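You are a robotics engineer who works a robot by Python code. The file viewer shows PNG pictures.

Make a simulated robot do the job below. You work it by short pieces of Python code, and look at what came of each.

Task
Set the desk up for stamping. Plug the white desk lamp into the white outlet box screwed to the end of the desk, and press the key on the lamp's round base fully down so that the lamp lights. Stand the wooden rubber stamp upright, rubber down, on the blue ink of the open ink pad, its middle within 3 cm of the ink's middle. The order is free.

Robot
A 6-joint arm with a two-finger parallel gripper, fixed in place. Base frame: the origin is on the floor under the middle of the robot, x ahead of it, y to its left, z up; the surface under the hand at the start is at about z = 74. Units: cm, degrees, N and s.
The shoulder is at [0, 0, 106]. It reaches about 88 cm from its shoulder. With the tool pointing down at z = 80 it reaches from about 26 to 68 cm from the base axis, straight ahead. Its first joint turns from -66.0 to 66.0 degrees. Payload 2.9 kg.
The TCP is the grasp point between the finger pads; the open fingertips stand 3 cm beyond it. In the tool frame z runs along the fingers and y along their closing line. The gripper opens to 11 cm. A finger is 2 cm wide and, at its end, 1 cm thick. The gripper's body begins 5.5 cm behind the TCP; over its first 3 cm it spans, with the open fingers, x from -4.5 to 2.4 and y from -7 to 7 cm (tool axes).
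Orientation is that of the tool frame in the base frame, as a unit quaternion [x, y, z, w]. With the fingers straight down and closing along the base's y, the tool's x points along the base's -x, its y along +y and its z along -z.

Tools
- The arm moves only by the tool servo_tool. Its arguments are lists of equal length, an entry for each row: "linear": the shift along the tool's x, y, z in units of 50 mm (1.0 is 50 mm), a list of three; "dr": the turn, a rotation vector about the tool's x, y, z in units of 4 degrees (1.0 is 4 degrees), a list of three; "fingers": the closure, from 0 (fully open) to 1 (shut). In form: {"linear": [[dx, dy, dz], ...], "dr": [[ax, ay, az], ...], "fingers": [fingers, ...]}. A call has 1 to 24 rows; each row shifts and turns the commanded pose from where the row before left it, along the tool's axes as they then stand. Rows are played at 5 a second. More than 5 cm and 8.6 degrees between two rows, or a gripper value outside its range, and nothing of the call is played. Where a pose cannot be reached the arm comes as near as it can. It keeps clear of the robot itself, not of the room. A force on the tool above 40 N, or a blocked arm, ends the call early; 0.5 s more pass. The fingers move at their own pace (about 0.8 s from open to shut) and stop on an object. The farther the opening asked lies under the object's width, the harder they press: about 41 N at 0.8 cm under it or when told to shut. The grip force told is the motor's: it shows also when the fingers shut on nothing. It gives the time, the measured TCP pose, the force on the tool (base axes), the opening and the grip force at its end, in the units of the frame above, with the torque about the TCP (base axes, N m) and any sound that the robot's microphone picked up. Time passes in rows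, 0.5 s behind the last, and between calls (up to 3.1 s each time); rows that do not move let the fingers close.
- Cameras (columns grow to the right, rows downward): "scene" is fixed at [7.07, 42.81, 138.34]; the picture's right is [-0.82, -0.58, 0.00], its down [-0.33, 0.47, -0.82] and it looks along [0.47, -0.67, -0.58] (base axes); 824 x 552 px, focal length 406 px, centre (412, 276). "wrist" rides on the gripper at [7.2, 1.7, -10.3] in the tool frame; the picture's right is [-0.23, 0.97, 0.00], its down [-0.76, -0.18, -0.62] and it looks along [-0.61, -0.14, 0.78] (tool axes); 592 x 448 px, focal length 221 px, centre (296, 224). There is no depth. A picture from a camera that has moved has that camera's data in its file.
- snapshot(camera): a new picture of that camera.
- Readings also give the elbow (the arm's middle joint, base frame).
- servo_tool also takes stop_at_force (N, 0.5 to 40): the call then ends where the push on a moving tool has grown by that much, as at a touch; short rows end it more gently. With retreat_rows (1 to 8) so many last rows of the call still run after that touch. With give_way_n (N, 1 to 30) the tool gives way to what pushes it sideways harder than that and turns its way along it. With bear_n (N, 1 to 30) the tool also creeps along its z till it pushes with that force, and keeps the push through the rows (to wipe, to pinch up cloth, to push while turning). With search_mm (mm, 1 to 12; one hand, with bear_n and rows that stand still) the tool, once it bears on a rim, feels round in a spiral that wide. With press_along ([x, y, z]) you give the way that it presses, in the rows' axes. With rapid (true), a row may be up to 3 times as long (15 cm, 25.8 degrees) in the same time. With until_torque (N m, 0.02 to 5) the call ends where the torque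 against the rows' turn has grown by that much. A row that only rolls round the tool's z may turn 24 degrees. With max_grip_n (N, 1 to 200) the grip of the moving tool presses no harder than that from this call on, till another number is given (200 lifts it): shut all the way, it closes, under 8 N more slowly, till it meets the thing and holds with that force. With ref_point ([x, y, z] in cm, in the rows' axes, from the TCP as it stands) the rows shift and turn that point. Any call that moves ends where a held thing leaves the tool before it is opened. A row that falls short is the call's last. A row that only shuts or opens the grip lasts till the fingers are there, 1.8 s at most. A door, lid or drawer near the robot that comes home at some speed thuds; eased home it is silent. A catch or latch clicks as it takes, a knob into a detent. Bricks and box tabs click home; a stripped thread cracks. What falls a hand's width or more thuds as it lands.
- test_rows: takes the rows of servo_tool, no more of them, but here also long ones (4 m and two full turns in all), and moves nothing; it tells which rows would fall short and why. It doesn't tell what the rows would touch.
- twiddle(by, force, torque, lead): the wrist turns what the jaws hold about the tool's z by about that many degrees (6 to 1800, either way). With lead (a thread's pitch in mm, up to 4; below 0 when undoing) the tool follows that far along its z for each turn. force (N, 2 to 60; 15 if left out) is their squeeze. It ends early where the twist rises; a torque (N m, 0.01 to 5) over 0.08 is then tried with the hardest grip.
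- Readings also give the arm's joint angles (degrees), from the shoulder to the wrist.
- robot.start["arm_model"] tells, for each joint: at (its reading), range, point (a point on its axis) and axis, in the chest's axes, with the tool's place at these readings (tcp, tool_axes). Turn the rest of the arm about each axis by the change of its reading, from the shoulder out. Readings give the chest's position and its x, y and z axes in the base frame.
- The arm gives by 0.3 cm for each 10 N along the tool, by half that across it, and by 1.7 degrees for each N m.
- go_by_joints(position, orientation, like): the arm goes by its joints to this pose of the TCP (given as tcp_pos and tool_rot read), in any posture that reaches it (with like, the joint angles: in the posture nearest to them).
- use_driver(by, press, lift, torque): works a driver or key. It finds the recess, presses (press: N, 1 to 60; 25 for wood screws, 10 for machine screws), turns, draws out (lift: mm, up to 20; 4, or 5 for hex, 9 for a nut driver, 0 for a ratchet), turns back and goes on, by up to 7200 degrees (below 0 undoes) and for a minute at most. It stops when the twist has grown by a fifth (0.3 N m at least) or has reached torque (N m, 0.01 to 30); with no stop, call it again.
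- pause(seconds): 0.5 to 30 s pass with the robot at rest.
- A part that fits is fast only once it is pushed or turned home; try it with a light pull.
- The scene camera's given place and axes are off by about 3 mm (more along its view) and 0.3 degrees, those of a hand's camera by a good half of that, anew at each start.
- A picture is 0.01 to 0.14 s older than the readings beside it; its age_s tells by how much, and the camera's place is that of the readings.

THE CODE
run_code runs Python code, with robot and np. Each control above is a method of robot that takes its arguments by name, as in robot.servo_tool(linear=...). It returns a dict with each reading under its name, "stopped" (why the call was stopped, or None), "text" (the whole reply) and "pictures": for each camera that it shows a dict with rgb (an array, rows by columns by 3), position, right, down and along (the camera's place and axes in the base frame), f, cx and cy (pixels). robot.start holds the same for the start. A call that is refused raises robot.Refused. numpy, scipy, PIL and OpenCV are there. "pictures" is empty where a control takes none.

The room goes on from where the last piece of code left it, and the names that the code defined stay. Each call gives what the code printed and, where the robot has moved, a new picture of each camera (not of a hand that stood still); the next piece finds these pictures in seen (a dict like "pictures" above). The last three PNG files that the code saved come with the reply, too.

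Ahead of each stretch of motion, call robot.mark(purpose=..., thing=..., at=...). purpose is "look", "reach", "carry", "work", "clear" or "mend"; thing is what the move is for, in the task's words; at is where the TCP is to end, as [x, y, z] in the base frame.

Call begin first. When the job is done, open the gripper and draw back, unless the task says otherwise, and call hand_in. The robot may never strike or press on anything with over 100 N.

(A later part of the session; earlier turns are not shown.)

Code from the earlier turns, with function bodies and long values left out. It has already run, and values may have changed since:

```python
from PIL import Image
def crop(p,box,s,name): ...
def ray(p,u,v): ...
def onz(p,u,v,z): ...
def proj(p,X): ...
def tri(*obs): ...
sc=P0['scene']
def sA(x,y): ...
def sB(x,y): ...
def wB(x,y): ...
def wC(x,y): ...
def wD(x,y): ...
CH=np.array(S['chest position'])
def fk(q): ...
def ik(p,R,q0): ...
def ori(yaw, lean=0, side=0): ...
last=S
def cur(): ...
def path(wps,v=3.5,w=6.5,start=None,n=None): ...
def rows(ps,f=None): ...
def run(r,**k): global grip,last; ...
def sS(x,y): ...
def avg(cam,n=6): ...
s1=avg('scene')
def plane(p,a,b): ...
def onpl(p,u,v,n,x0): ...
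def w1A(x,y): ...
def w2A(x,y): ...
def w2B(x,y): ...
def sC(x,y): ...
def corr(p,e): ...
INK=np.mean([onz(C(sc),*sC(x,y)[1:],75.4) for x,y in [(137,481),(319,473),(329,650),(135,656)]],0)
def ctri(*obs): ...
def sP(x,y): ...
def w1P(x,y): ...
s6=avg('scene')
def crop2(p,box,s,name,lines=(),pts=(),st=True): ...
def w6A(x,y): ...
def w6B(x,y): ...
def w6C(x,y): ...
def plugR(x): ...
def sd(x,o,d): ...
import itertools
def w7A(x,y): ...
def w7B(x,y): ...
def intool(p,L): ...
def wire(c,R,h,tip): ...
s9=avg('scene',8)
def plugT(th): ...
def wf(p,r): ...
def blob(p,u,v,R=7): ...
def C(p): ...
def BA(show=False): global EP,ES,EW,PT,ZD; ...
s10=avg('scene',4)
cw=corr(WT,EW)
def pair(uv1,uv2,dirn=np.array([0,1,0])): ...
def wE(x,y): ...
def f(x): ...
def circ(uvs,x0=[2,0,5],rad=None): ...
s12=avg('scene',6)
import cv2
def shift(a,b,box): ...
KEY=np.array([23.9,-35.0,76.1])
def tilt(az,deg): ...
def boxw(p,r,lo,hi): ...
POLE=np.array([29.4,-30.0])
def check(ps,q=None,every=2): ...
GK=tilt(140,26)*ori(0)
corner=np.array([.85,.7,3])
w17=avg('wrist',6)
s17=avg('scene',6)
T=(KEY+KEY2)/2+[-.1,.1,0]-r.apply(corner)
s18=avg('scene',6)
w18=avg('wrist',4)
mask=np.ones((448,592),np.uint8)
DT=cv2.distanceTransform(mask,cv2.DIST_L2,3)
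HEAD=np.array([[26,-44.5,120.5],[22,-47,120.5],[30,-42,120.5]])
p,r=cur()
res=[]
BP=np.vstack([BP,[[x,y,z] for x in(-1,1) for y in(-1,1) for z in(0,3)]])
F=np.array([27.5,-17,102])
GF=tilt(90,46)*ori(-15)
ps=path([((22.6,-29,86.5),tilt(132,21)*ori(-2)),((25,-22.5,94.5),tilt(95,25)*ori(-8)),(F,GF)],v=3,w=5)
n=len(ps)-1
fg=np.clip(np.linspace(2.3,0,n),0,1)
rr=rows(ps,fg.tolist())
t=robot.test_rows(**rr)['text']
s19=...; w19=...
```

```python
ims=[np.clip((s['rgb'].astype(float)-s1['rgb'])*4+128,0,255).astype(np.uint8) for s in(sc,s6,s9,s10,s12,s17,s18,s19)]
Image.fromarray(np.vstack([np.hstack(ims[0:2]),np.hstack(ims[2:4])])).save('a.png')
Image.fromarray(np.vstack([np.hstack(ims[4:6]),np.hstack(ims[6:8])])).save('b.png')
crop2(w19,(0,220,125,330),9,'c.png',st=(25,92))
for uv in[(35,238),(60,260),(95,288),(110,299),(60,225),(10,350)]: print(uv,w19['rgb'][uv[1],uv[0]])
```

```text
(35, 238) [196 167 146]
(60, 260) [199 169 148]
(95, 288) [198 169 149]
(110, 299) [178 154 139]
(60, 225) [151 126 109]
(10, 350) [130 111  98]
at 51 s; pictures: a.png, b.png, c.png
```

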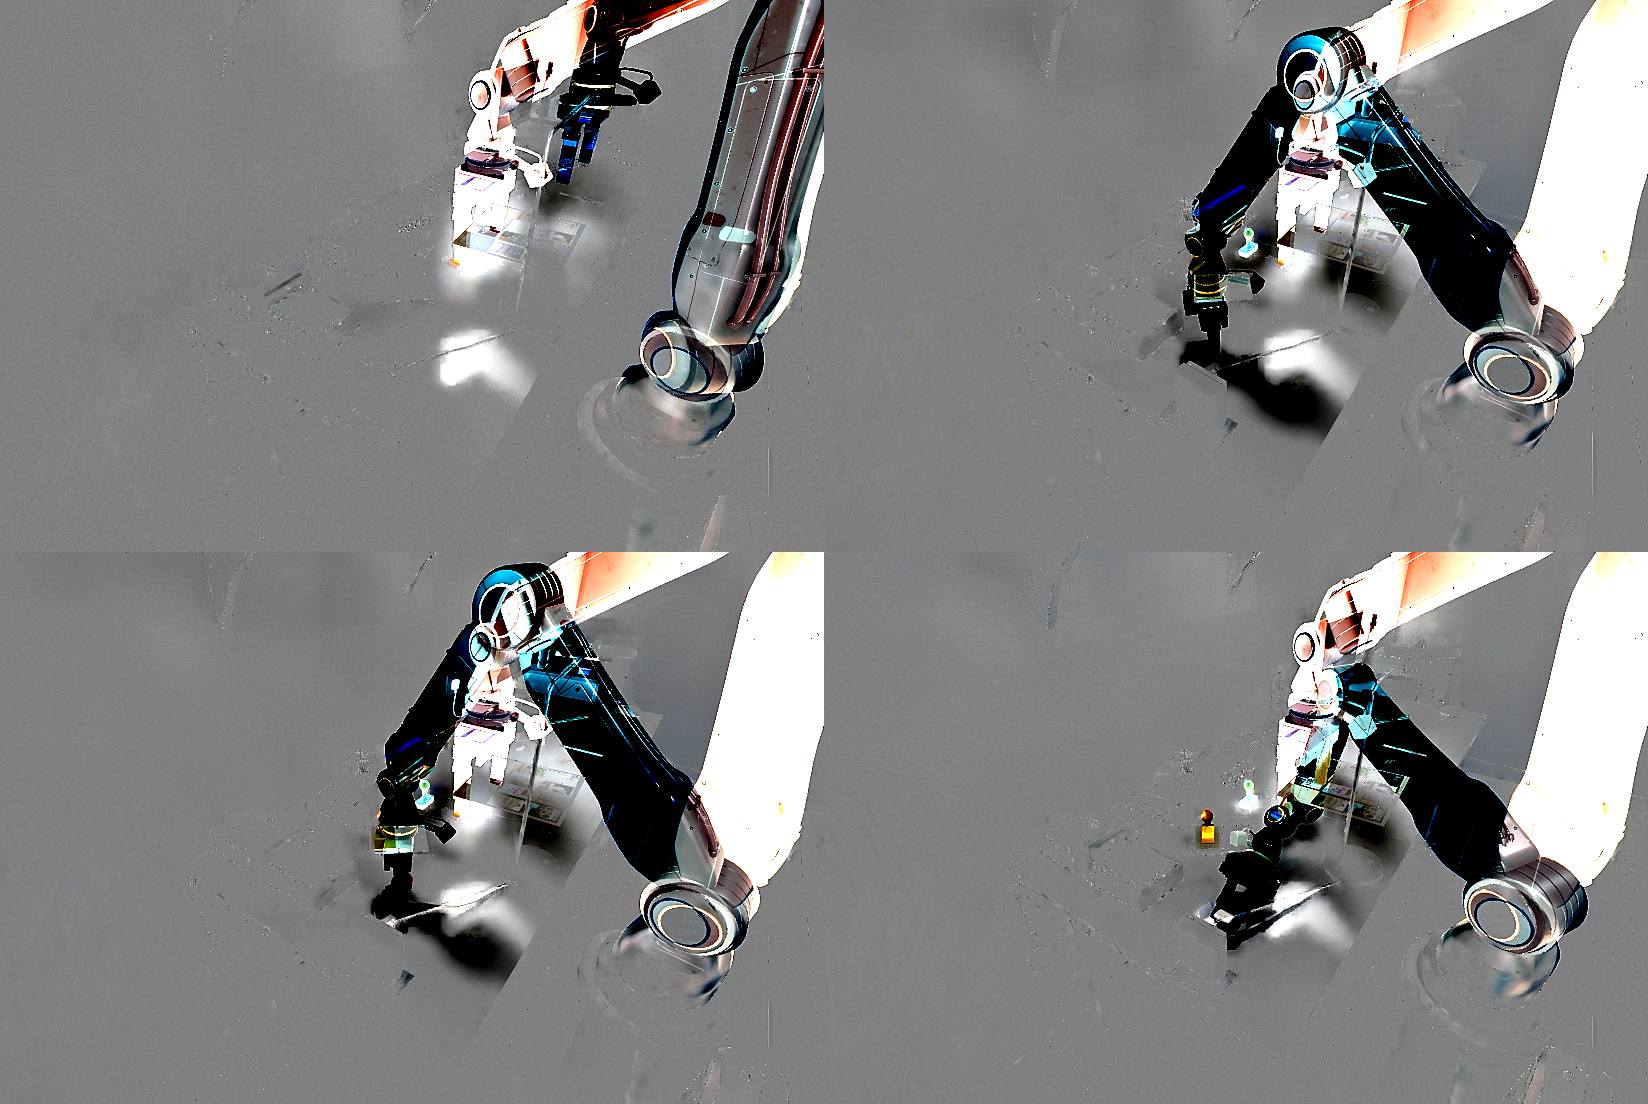

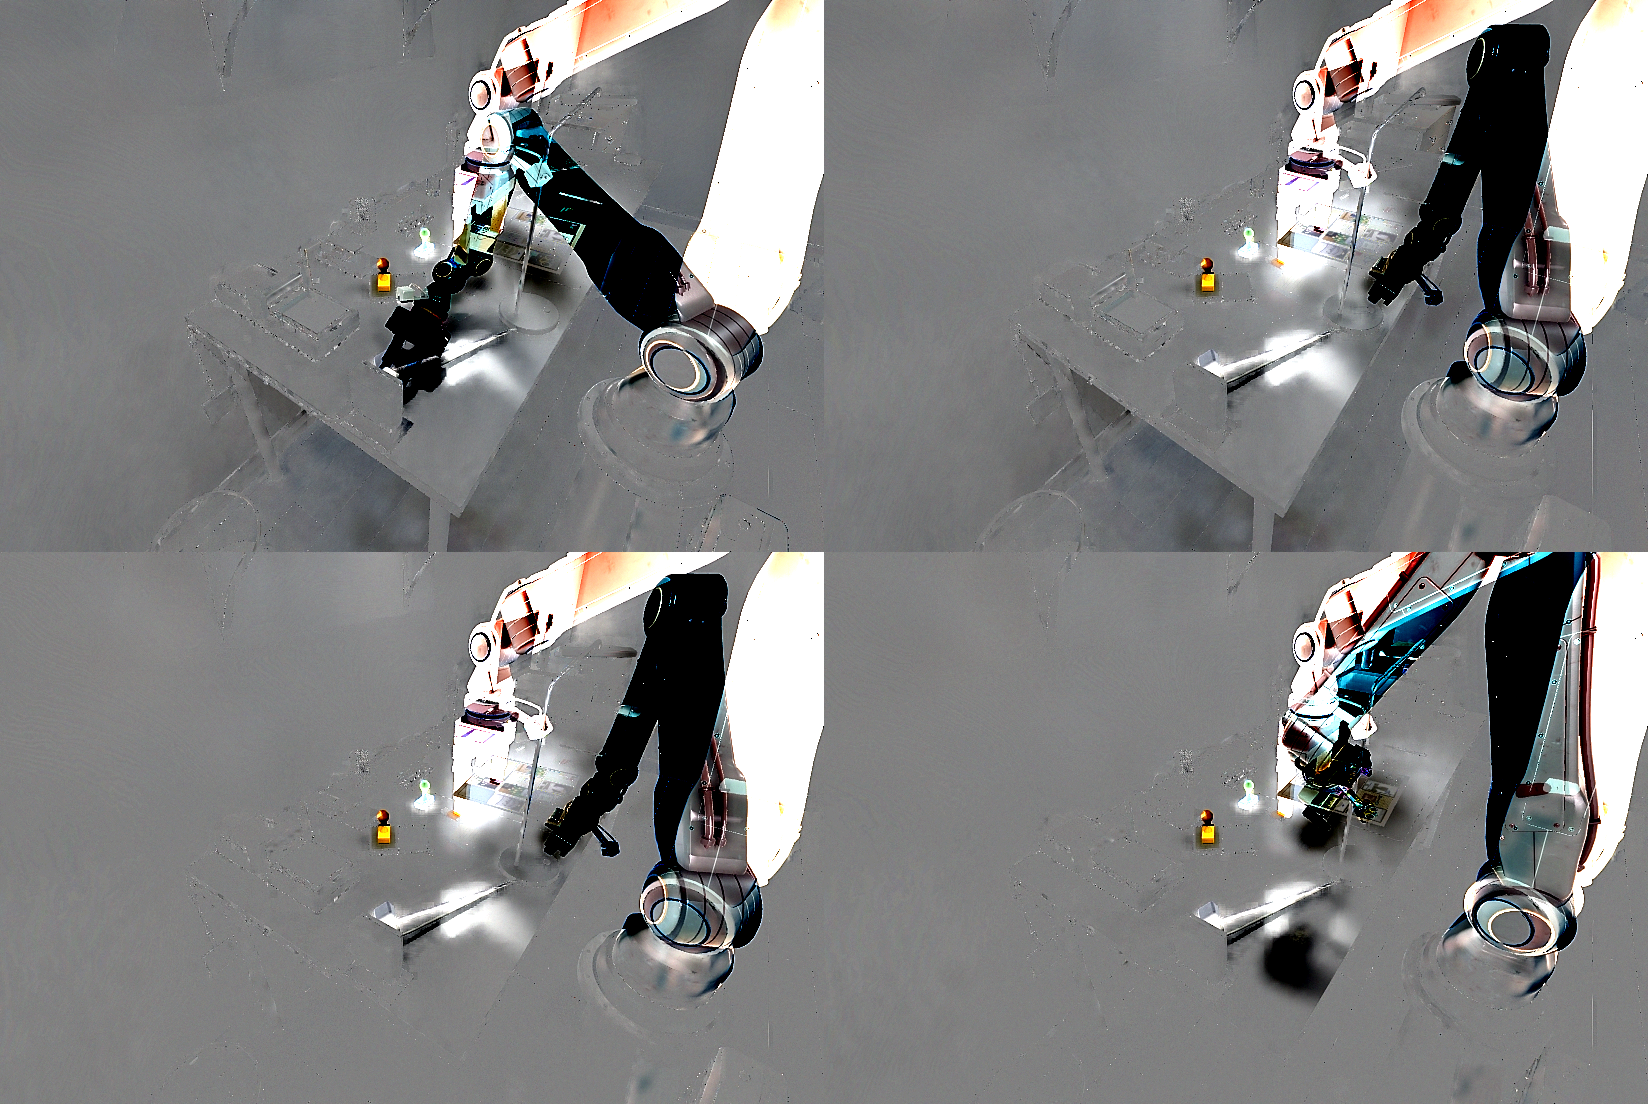

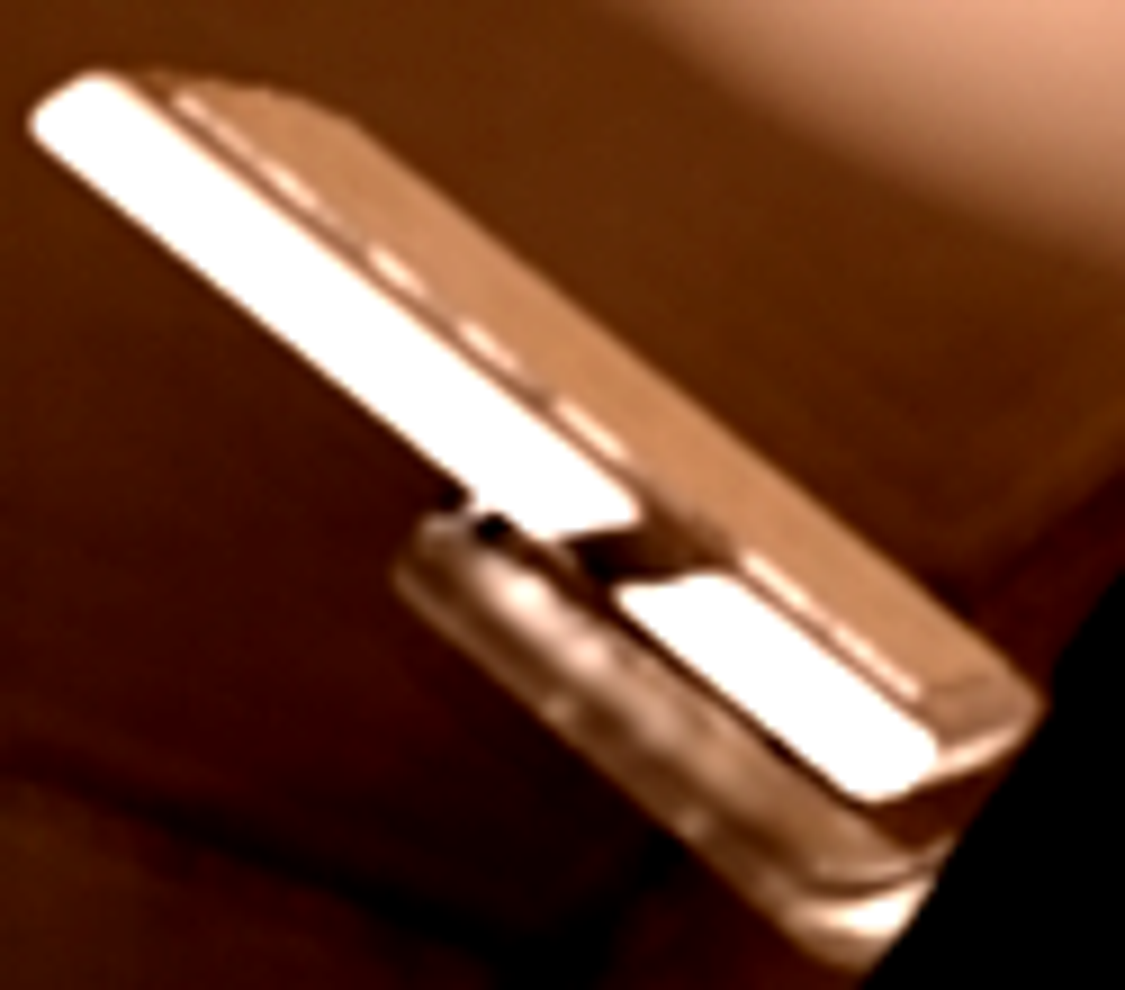

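```python
print('plug shift',shift(s17,s19,(380,360,410,385)))
robot.mark(purpose='mend',thing="key on the lamp's base",at=(T-[0,0,.3]).round(1).tolist())
ps=path([((25,-22.5,94.5),tilt(95,25)*ori(-8)),((22.6,-29,86.5),tilt(132,21)*ori(-2)),(T+[-.3,.3,2.0],GK)],v=3,w=5)
check(ps,every=3);n=len(ps)-1
rr=rows(ps,np.clip(np.linspace(.25,3,n),0,1).tolist());t=robot.test_rows(**rr)['text'];print(t)
if t.startswith('every'): run(rr)
w20=avg('wrist',6);s20=avg('scene',6)
p,r=cur()
crop2(w20,(220,80,380,240),6,'a.png',[(p+r.apply(corner),p+r.apply(corner)-[0,0,2.0])],[KEY],st=False)
```

```text
plug shift [0.03 0.02]
0 [ 27.5 -16.9 102. ] [ -4.  14.   0. 140.  50.  20.  -2.] 0.0 arm-pole 21.1 body-pole 10.1
3 [ 26.4 -19.1  98.9] [  8.  13.   0. 142.  37.  14.  -9.] 0.0 arm-pole 17.7 body-pole 8.4
6 [ 24.7 -23.1  93.7] [ 28.  18.   0. 141.  19.   5. -25.] 0.0 arm-pole 12.6 body-pole 5.0
9 [ 22.7 -28.3  87.3] [ 51.  30.   0. 140.   0. -11. -48.] 0.0 arm-pole 10.4 body-pole 4.2
12 [ 23.  -33.7  82. ] [ 61.  43.  -0. 132.  -9. -19. -62.] 0.0 arm-pole 10.0 body-pole 4.3
13 [ 23.2 -34.4  81.3] [ 62.  44.  -0. 131. -10. -19. -63.] 0.0 arm-pole 10.0 body-pole 4.2
every row is in reach
time: 54.1
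tcp_pos: [22.86, -34.92, 81.46]
tool_rot: [0.001, 0.974, -0.145, 0.173]
force: [-0.1, 0.3, 0.7]
ft_torque: [0.03, -0.02, 0.02]
width: 0.01
grip_force: 31.6
joint angles: [62.9, 44.1, 0.0, 131.0, -10.3, -19.1, -64.0]
elbow: [12.67, -24.66, 130.46]
joints allow a turn about the tool's z of: [230.0, -100.0]
chest position: [-0.0, 0.06, 106.02]
chest axes: [[1.0, 0.0, 0.0], [0.0, 1.0, 0.0], [0.0, 0.0, 1.0]]
at 54 s; pictures: scene, wrist, a.png
```

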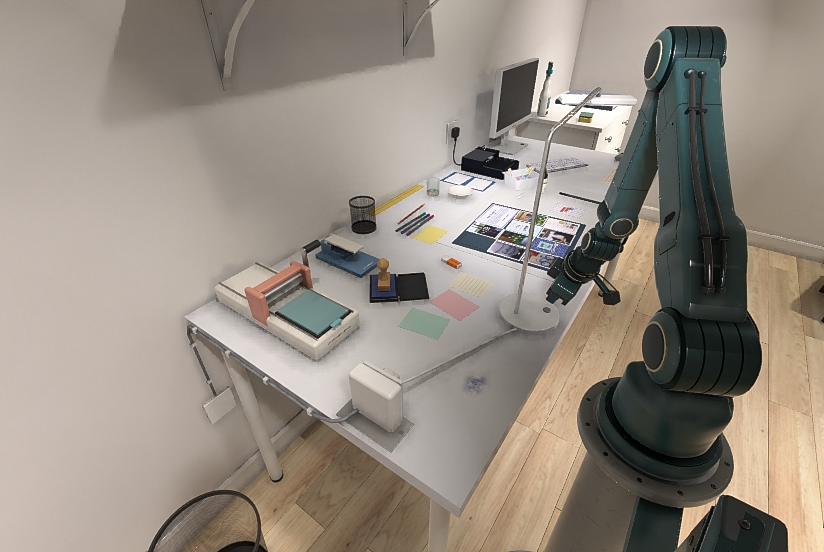

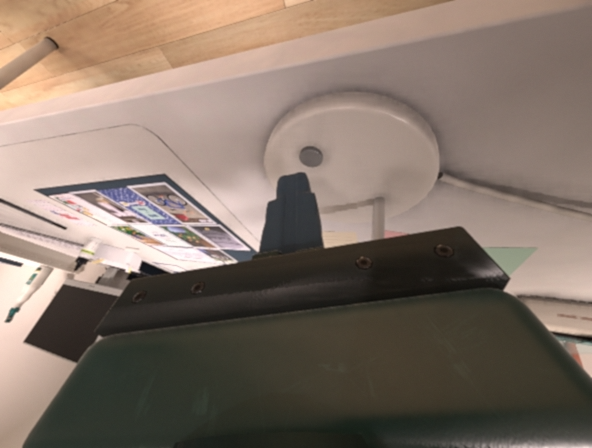

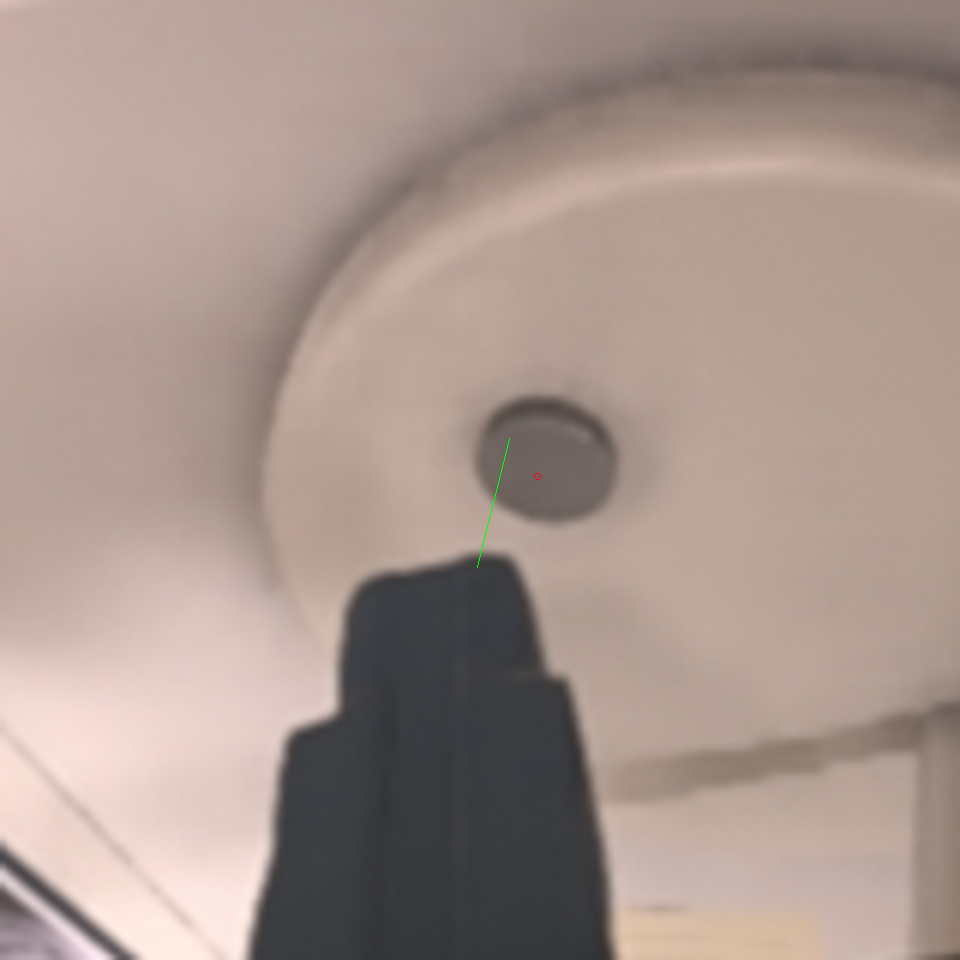

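```python
p,r=cur()
kT=onpl(cw,220+545/6,80+468/6,r.inv().apply([0,0,1]),r.inv().apply(np.array([23.9,-35,76.15])-p))
T2=p+r.apply(kT-corner)+[-.1,.1,0];print(T2,T)
robot.mark(purpose='work',thing="key on the lamp's base",at=(T2-[0,0,.3]).round(1).tolist())
pts=[p,(p+T2+[0,0,1])/2,T2+[0,0,1]]+[T2+[0,0,z] for z in(.55,.2,-.1,-.35,-.6,-.85,-1.1,-1.3)]
pts+=[pts[-1]+[0,0,1.2],pts[-1]+[-.5,.5,3.0]]
rr=rows([(x,r) for x in pts]);print(robot.test_rows(**rr)['text'])
run(rr,stop_at_force=14,retreat_rows=2)
s21=avg('scene',6);w21=avg('wrist',4)
ims=[np.clip((s21['rgb'].astype(float)-s['rgb'])*4+128,0,255).astype(np.uint8) for s in(s18,s17)]
Image.fromarray(np.hstack(ims)).save('a.png')
```

```text
[ 23.49 -34.78  79.33] [ 23.49 -34.73  79.3 ]
every row is in reach
time: 57.4
tcp_pos: [23.15, -33.92, 81.91]
tool_rot: [0.003, 0.974, -0.145, 0.171]
force: [-0.2, -0.2, 0.3]
ft_torque: [-0.02, -0.02, 0.02]
width: 0.01
grip_force: 31.8
joint angles: [61.6, 43.0, 0.0, 132.2, -9.7, -19.4, -62.6]
elbow: [12.86, -24.06, 130.93]
joints allow a turn about the tool's z of: [230.0, -110.0]
a touch in row 10; it went on from row 11
chest position: [-0.0, 0.06, 106.02]
chest axes: [[1.0, 0.0, 0.0], [0.0, 1.0, 0.0], [0.0, 0.0, 1.0]]
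heard: click
at 57 s; pictures: scene, wrist, a.png
```

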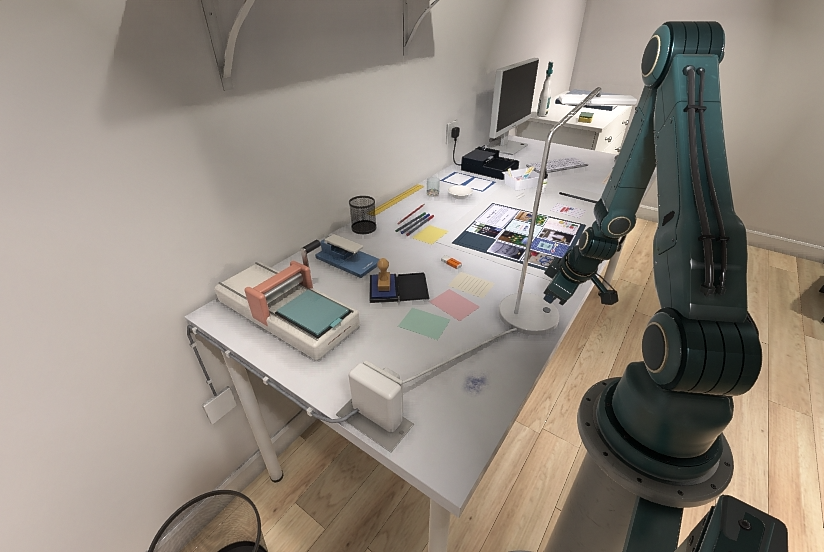

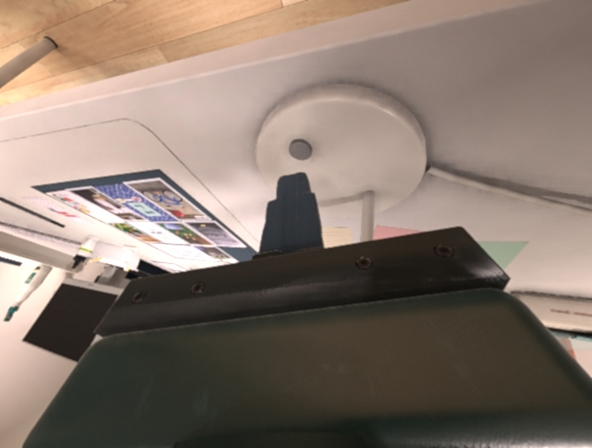

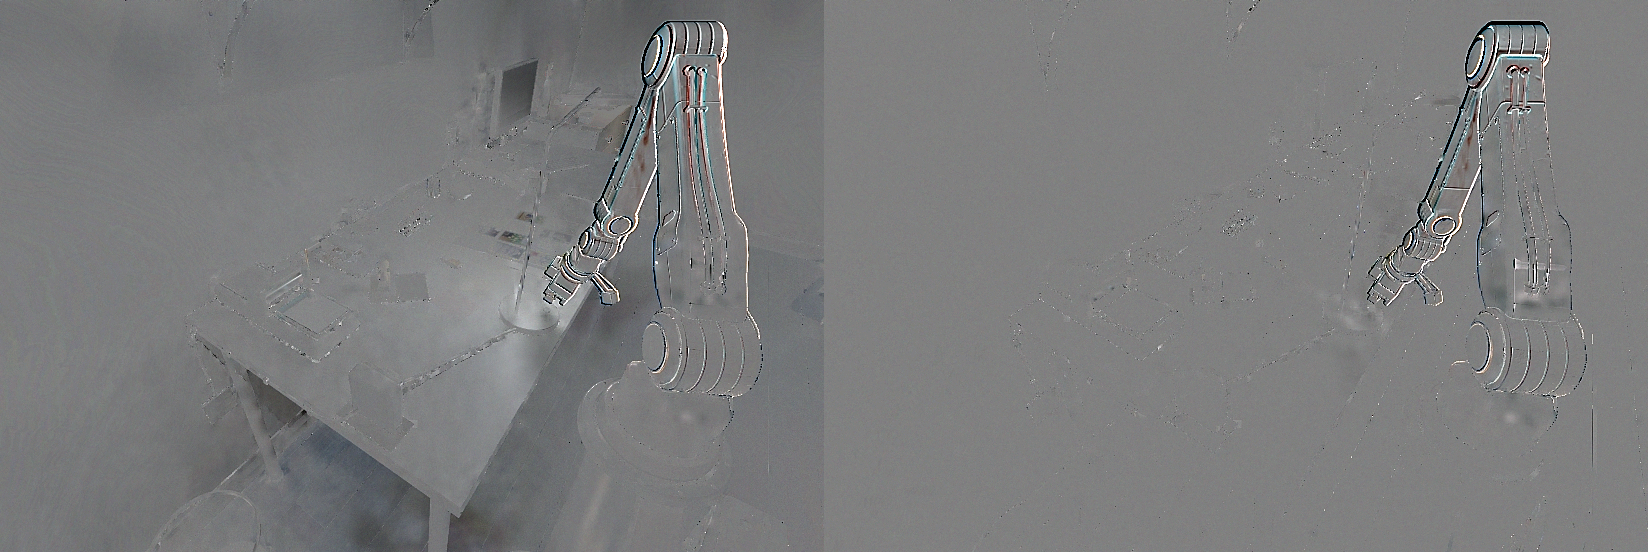

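```python
ps=path([((22.6,-29,86.5),tilt(132,21)*ori(-2)),((25,-22.5,94.5),tilt(95,25)*ori(-8)),(F,GF)],v=3,w=5)
n=len(ps)-1
rr=rows(ps,np.clip(np.linspace(2.3,0,n),0,1).tolist());t=robot.test_rows(**rr)['text'];print(t)
if t.startswith('every'):
    robot.mark(purpose='clear',thing="key on the lamp's base",at=F.tolist())
    run(rr)
    w22=avg('wrist',6);s22=avg('scene',6)
    Image.fromarray(np.hstack([w19['rgb'][200:350,:150],w22['rgb'][200:350,:150]])).resize((1500,750),Image.BICUBIC).save('a.png')
    crop2(s22,(350,245,440,315),12,'b.png',[(INK,INK+[0,0,6.35])],[INK],st=False)
    print('plug shift',shift(s17,s22,(380,360,410,385)),'lamp shift',shift(s1,s22,(535,300,562,335)))
```

```text
every row is in reach
time: 60.5
tcp_pos: [27.67, -16.98, 101.94]
tool_rot: [0.12, 0.911, -0.391, 0.051]
force: [-0.2, 0.5, -0.8]
ft_torque: [-0.04, 0.03, -0.02]
width: 10.95
grip_force: 0.1
joint angles: [-4.7, 14.6, 0.0, 139.9, 50.3, 20.5, -1.2]
elbow: [11.85, 1.21, 140.96]
joints allow a turn about the tool's z of: [170.0, -170.0]
chest position: [-0.0, 0.06, 106.02]
chest axes: [[1.0, 0.0, 0.0], [0.0, 1.0, 0.0], [0.0, 0.0, 1.0]]
plug shift [0.23 0.17] lamp shift [-0.06 -0.07]
at 61 s; pictures: scene, wrist, a.png, b.png
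```

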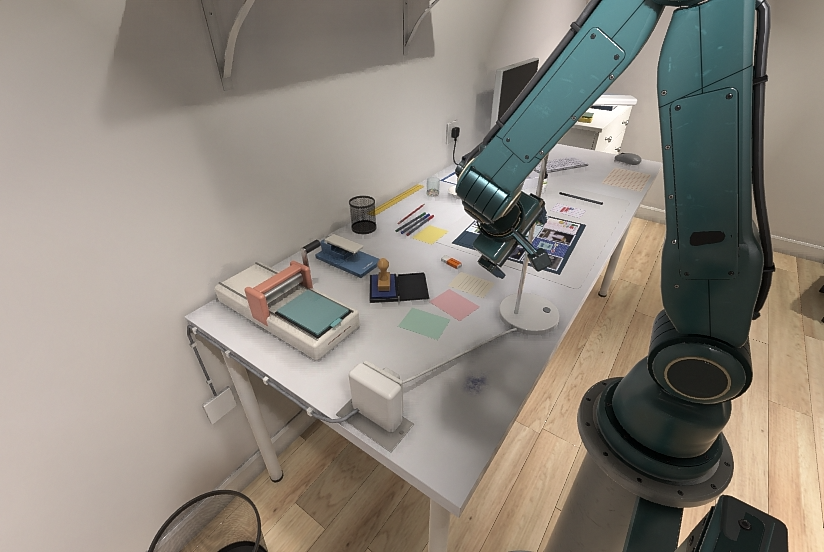

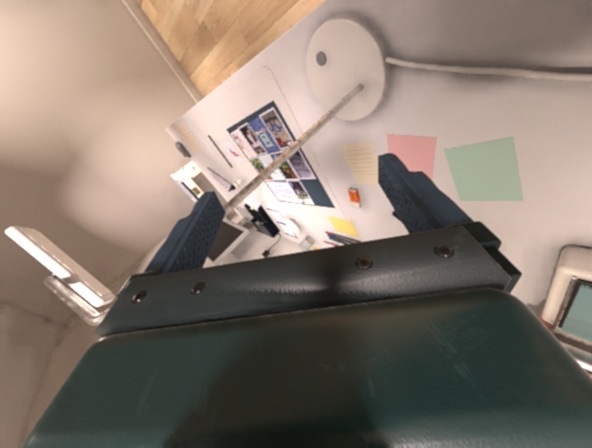

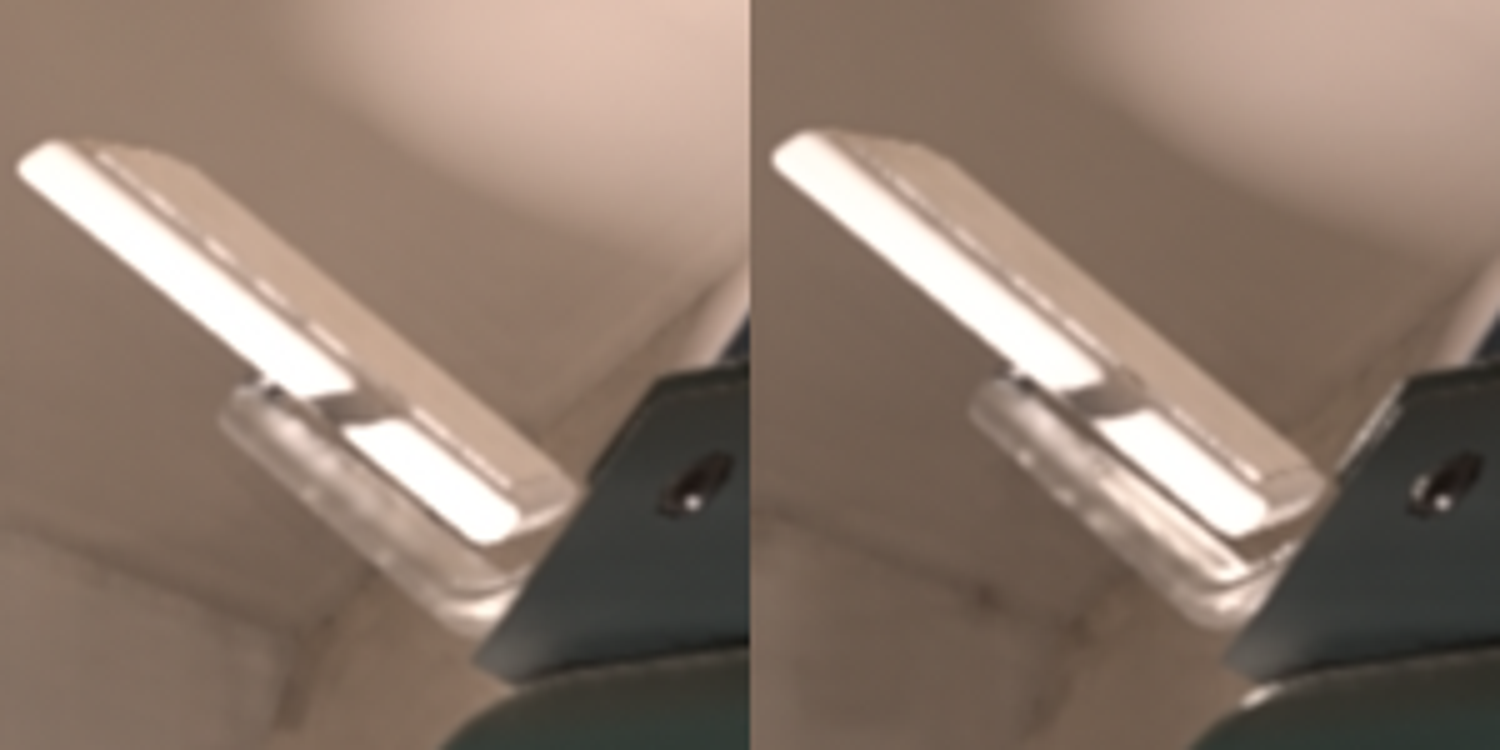

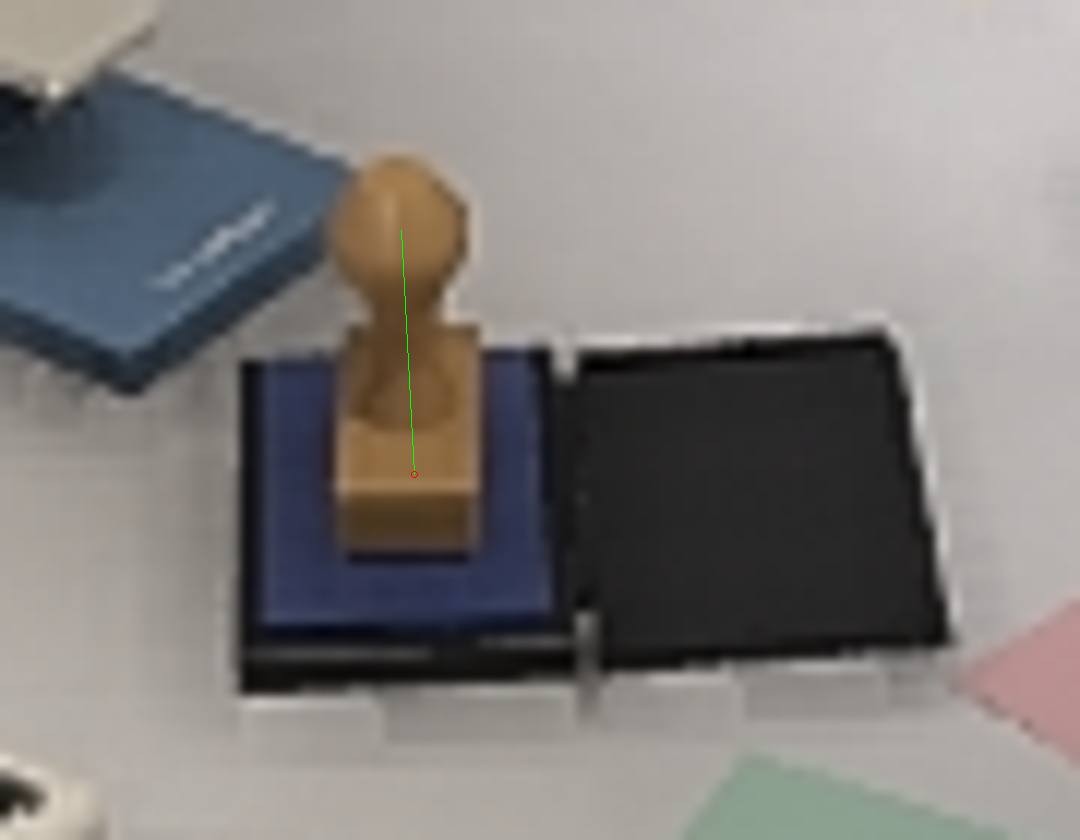

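```python
lin=lambda p:(p['rgb'].astype(float)/255)**2.2
g=lambda p:cv2.GaussianBlur(lin(p).mean(2),(0,0),1.5)
rt=np.log((g(s22)+.003)/(g(s19)+.003))
Image.fromarray(cv2.applyColorMap(np.clip(rt*500+128,0,255).astype(np.uint8),cv2.COLORMAP_JET)[:,:,::-1]).resize((1236,828)).save('a.png')
Image.fromarray(np.hstack([w['rgb'][v-20:v+20,u-20:u+20] for w,u,v in((w17,305,151),(w18,303,149),(w20,311,156),(w21,300,149))])).resize((1600,400),Image.BICUBIC).save('b.png')
Image.fromarray(np.vstack([w['rgb'][0:360,0:400] for w in(w19,w22)])).resize((1000,1800),Image.BICUBIC).save('c.png')
for w,dv in((w19,0),(w22,-2)):
    print([w['rgb'][v+dv,u] for u,v in[(35,239),(60,260),(95,288),(109,299),(60,225),(120,210)]])
```

```text
[array([196, 166, 145], dtype=uint8), array([199, 169, 148], dtype=uint8), array([198, 169, 149], dtype=uint8), array([179, 154, 139], dtype=uint8), array([151, 126, 109], dtype=uint8), array([222, 191, 174], dtype=uint8)]
[array([186, 158, 138], dtype=uint8), array([186, 158, 139], dtype=uint8), array([188, 160, 141], dtype=uint8), array([177, 153, 138], dtype=uint8), array([129, 107,  92], dtype=uint8), array([200, 172, 157], dtype=uint8)]
at 61 s; pictures: a.png, b.png, c.png
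```

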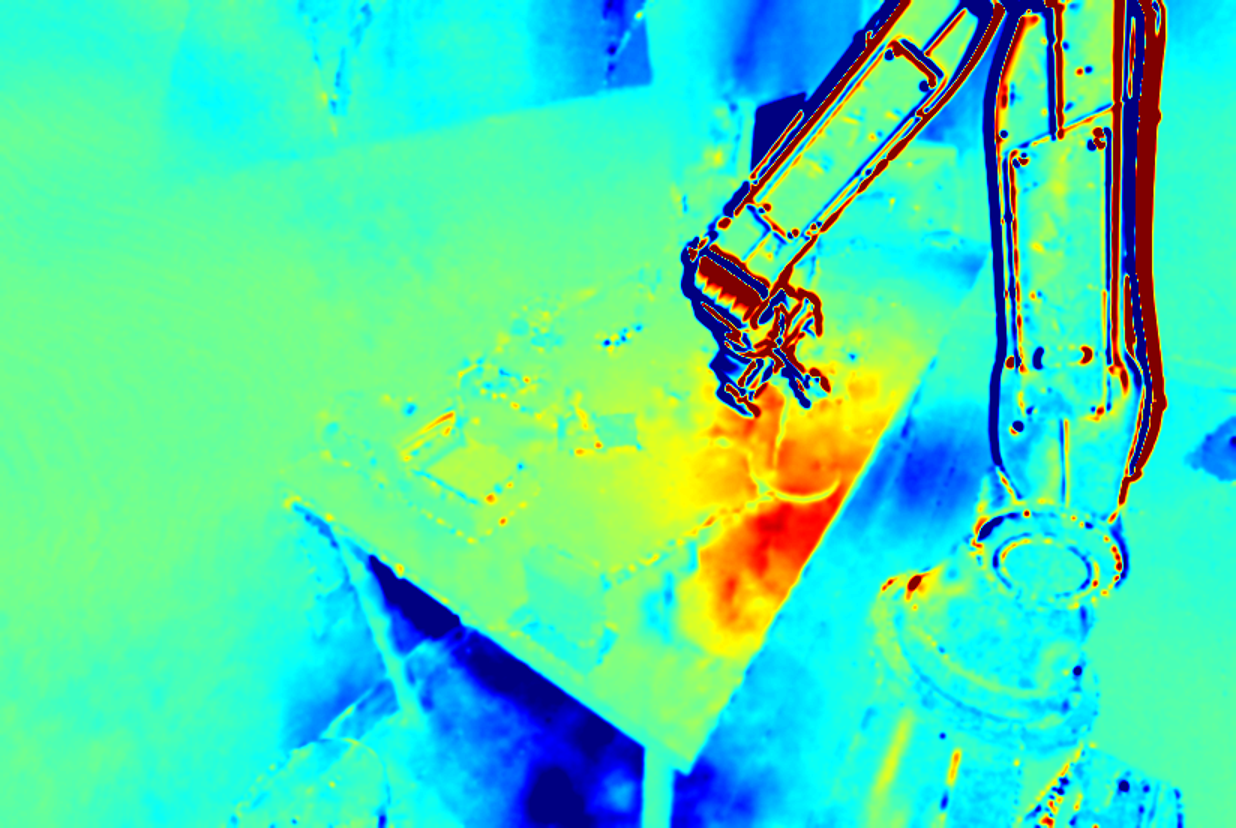

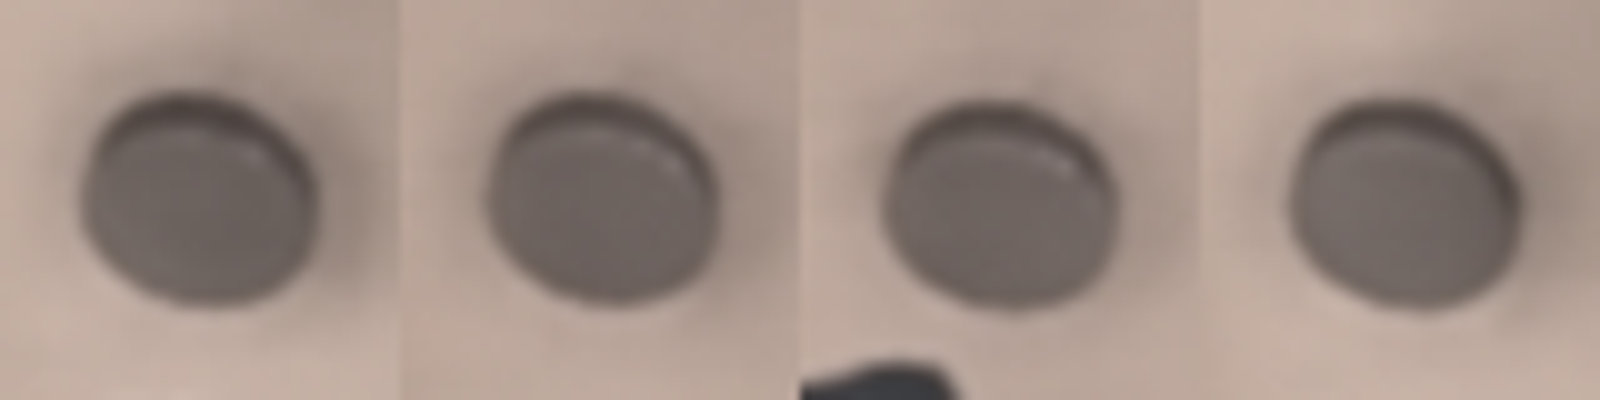

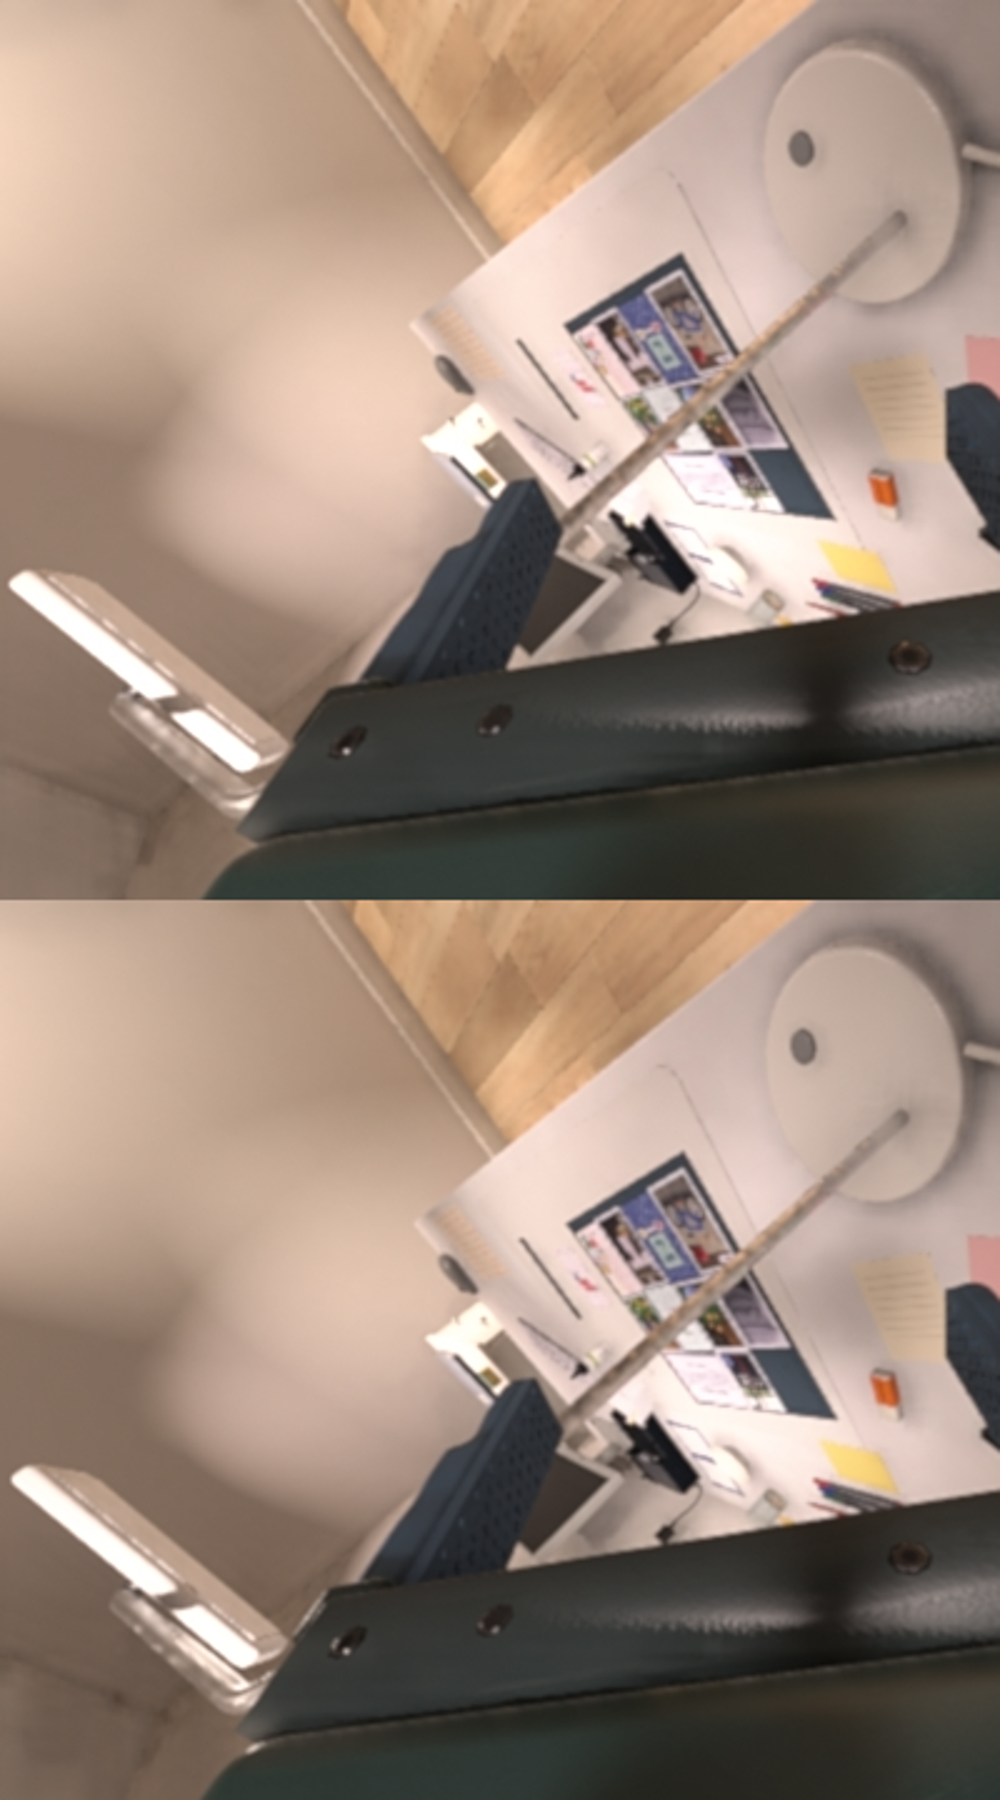

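Request:
hand_in()

```text
Handed in.
```

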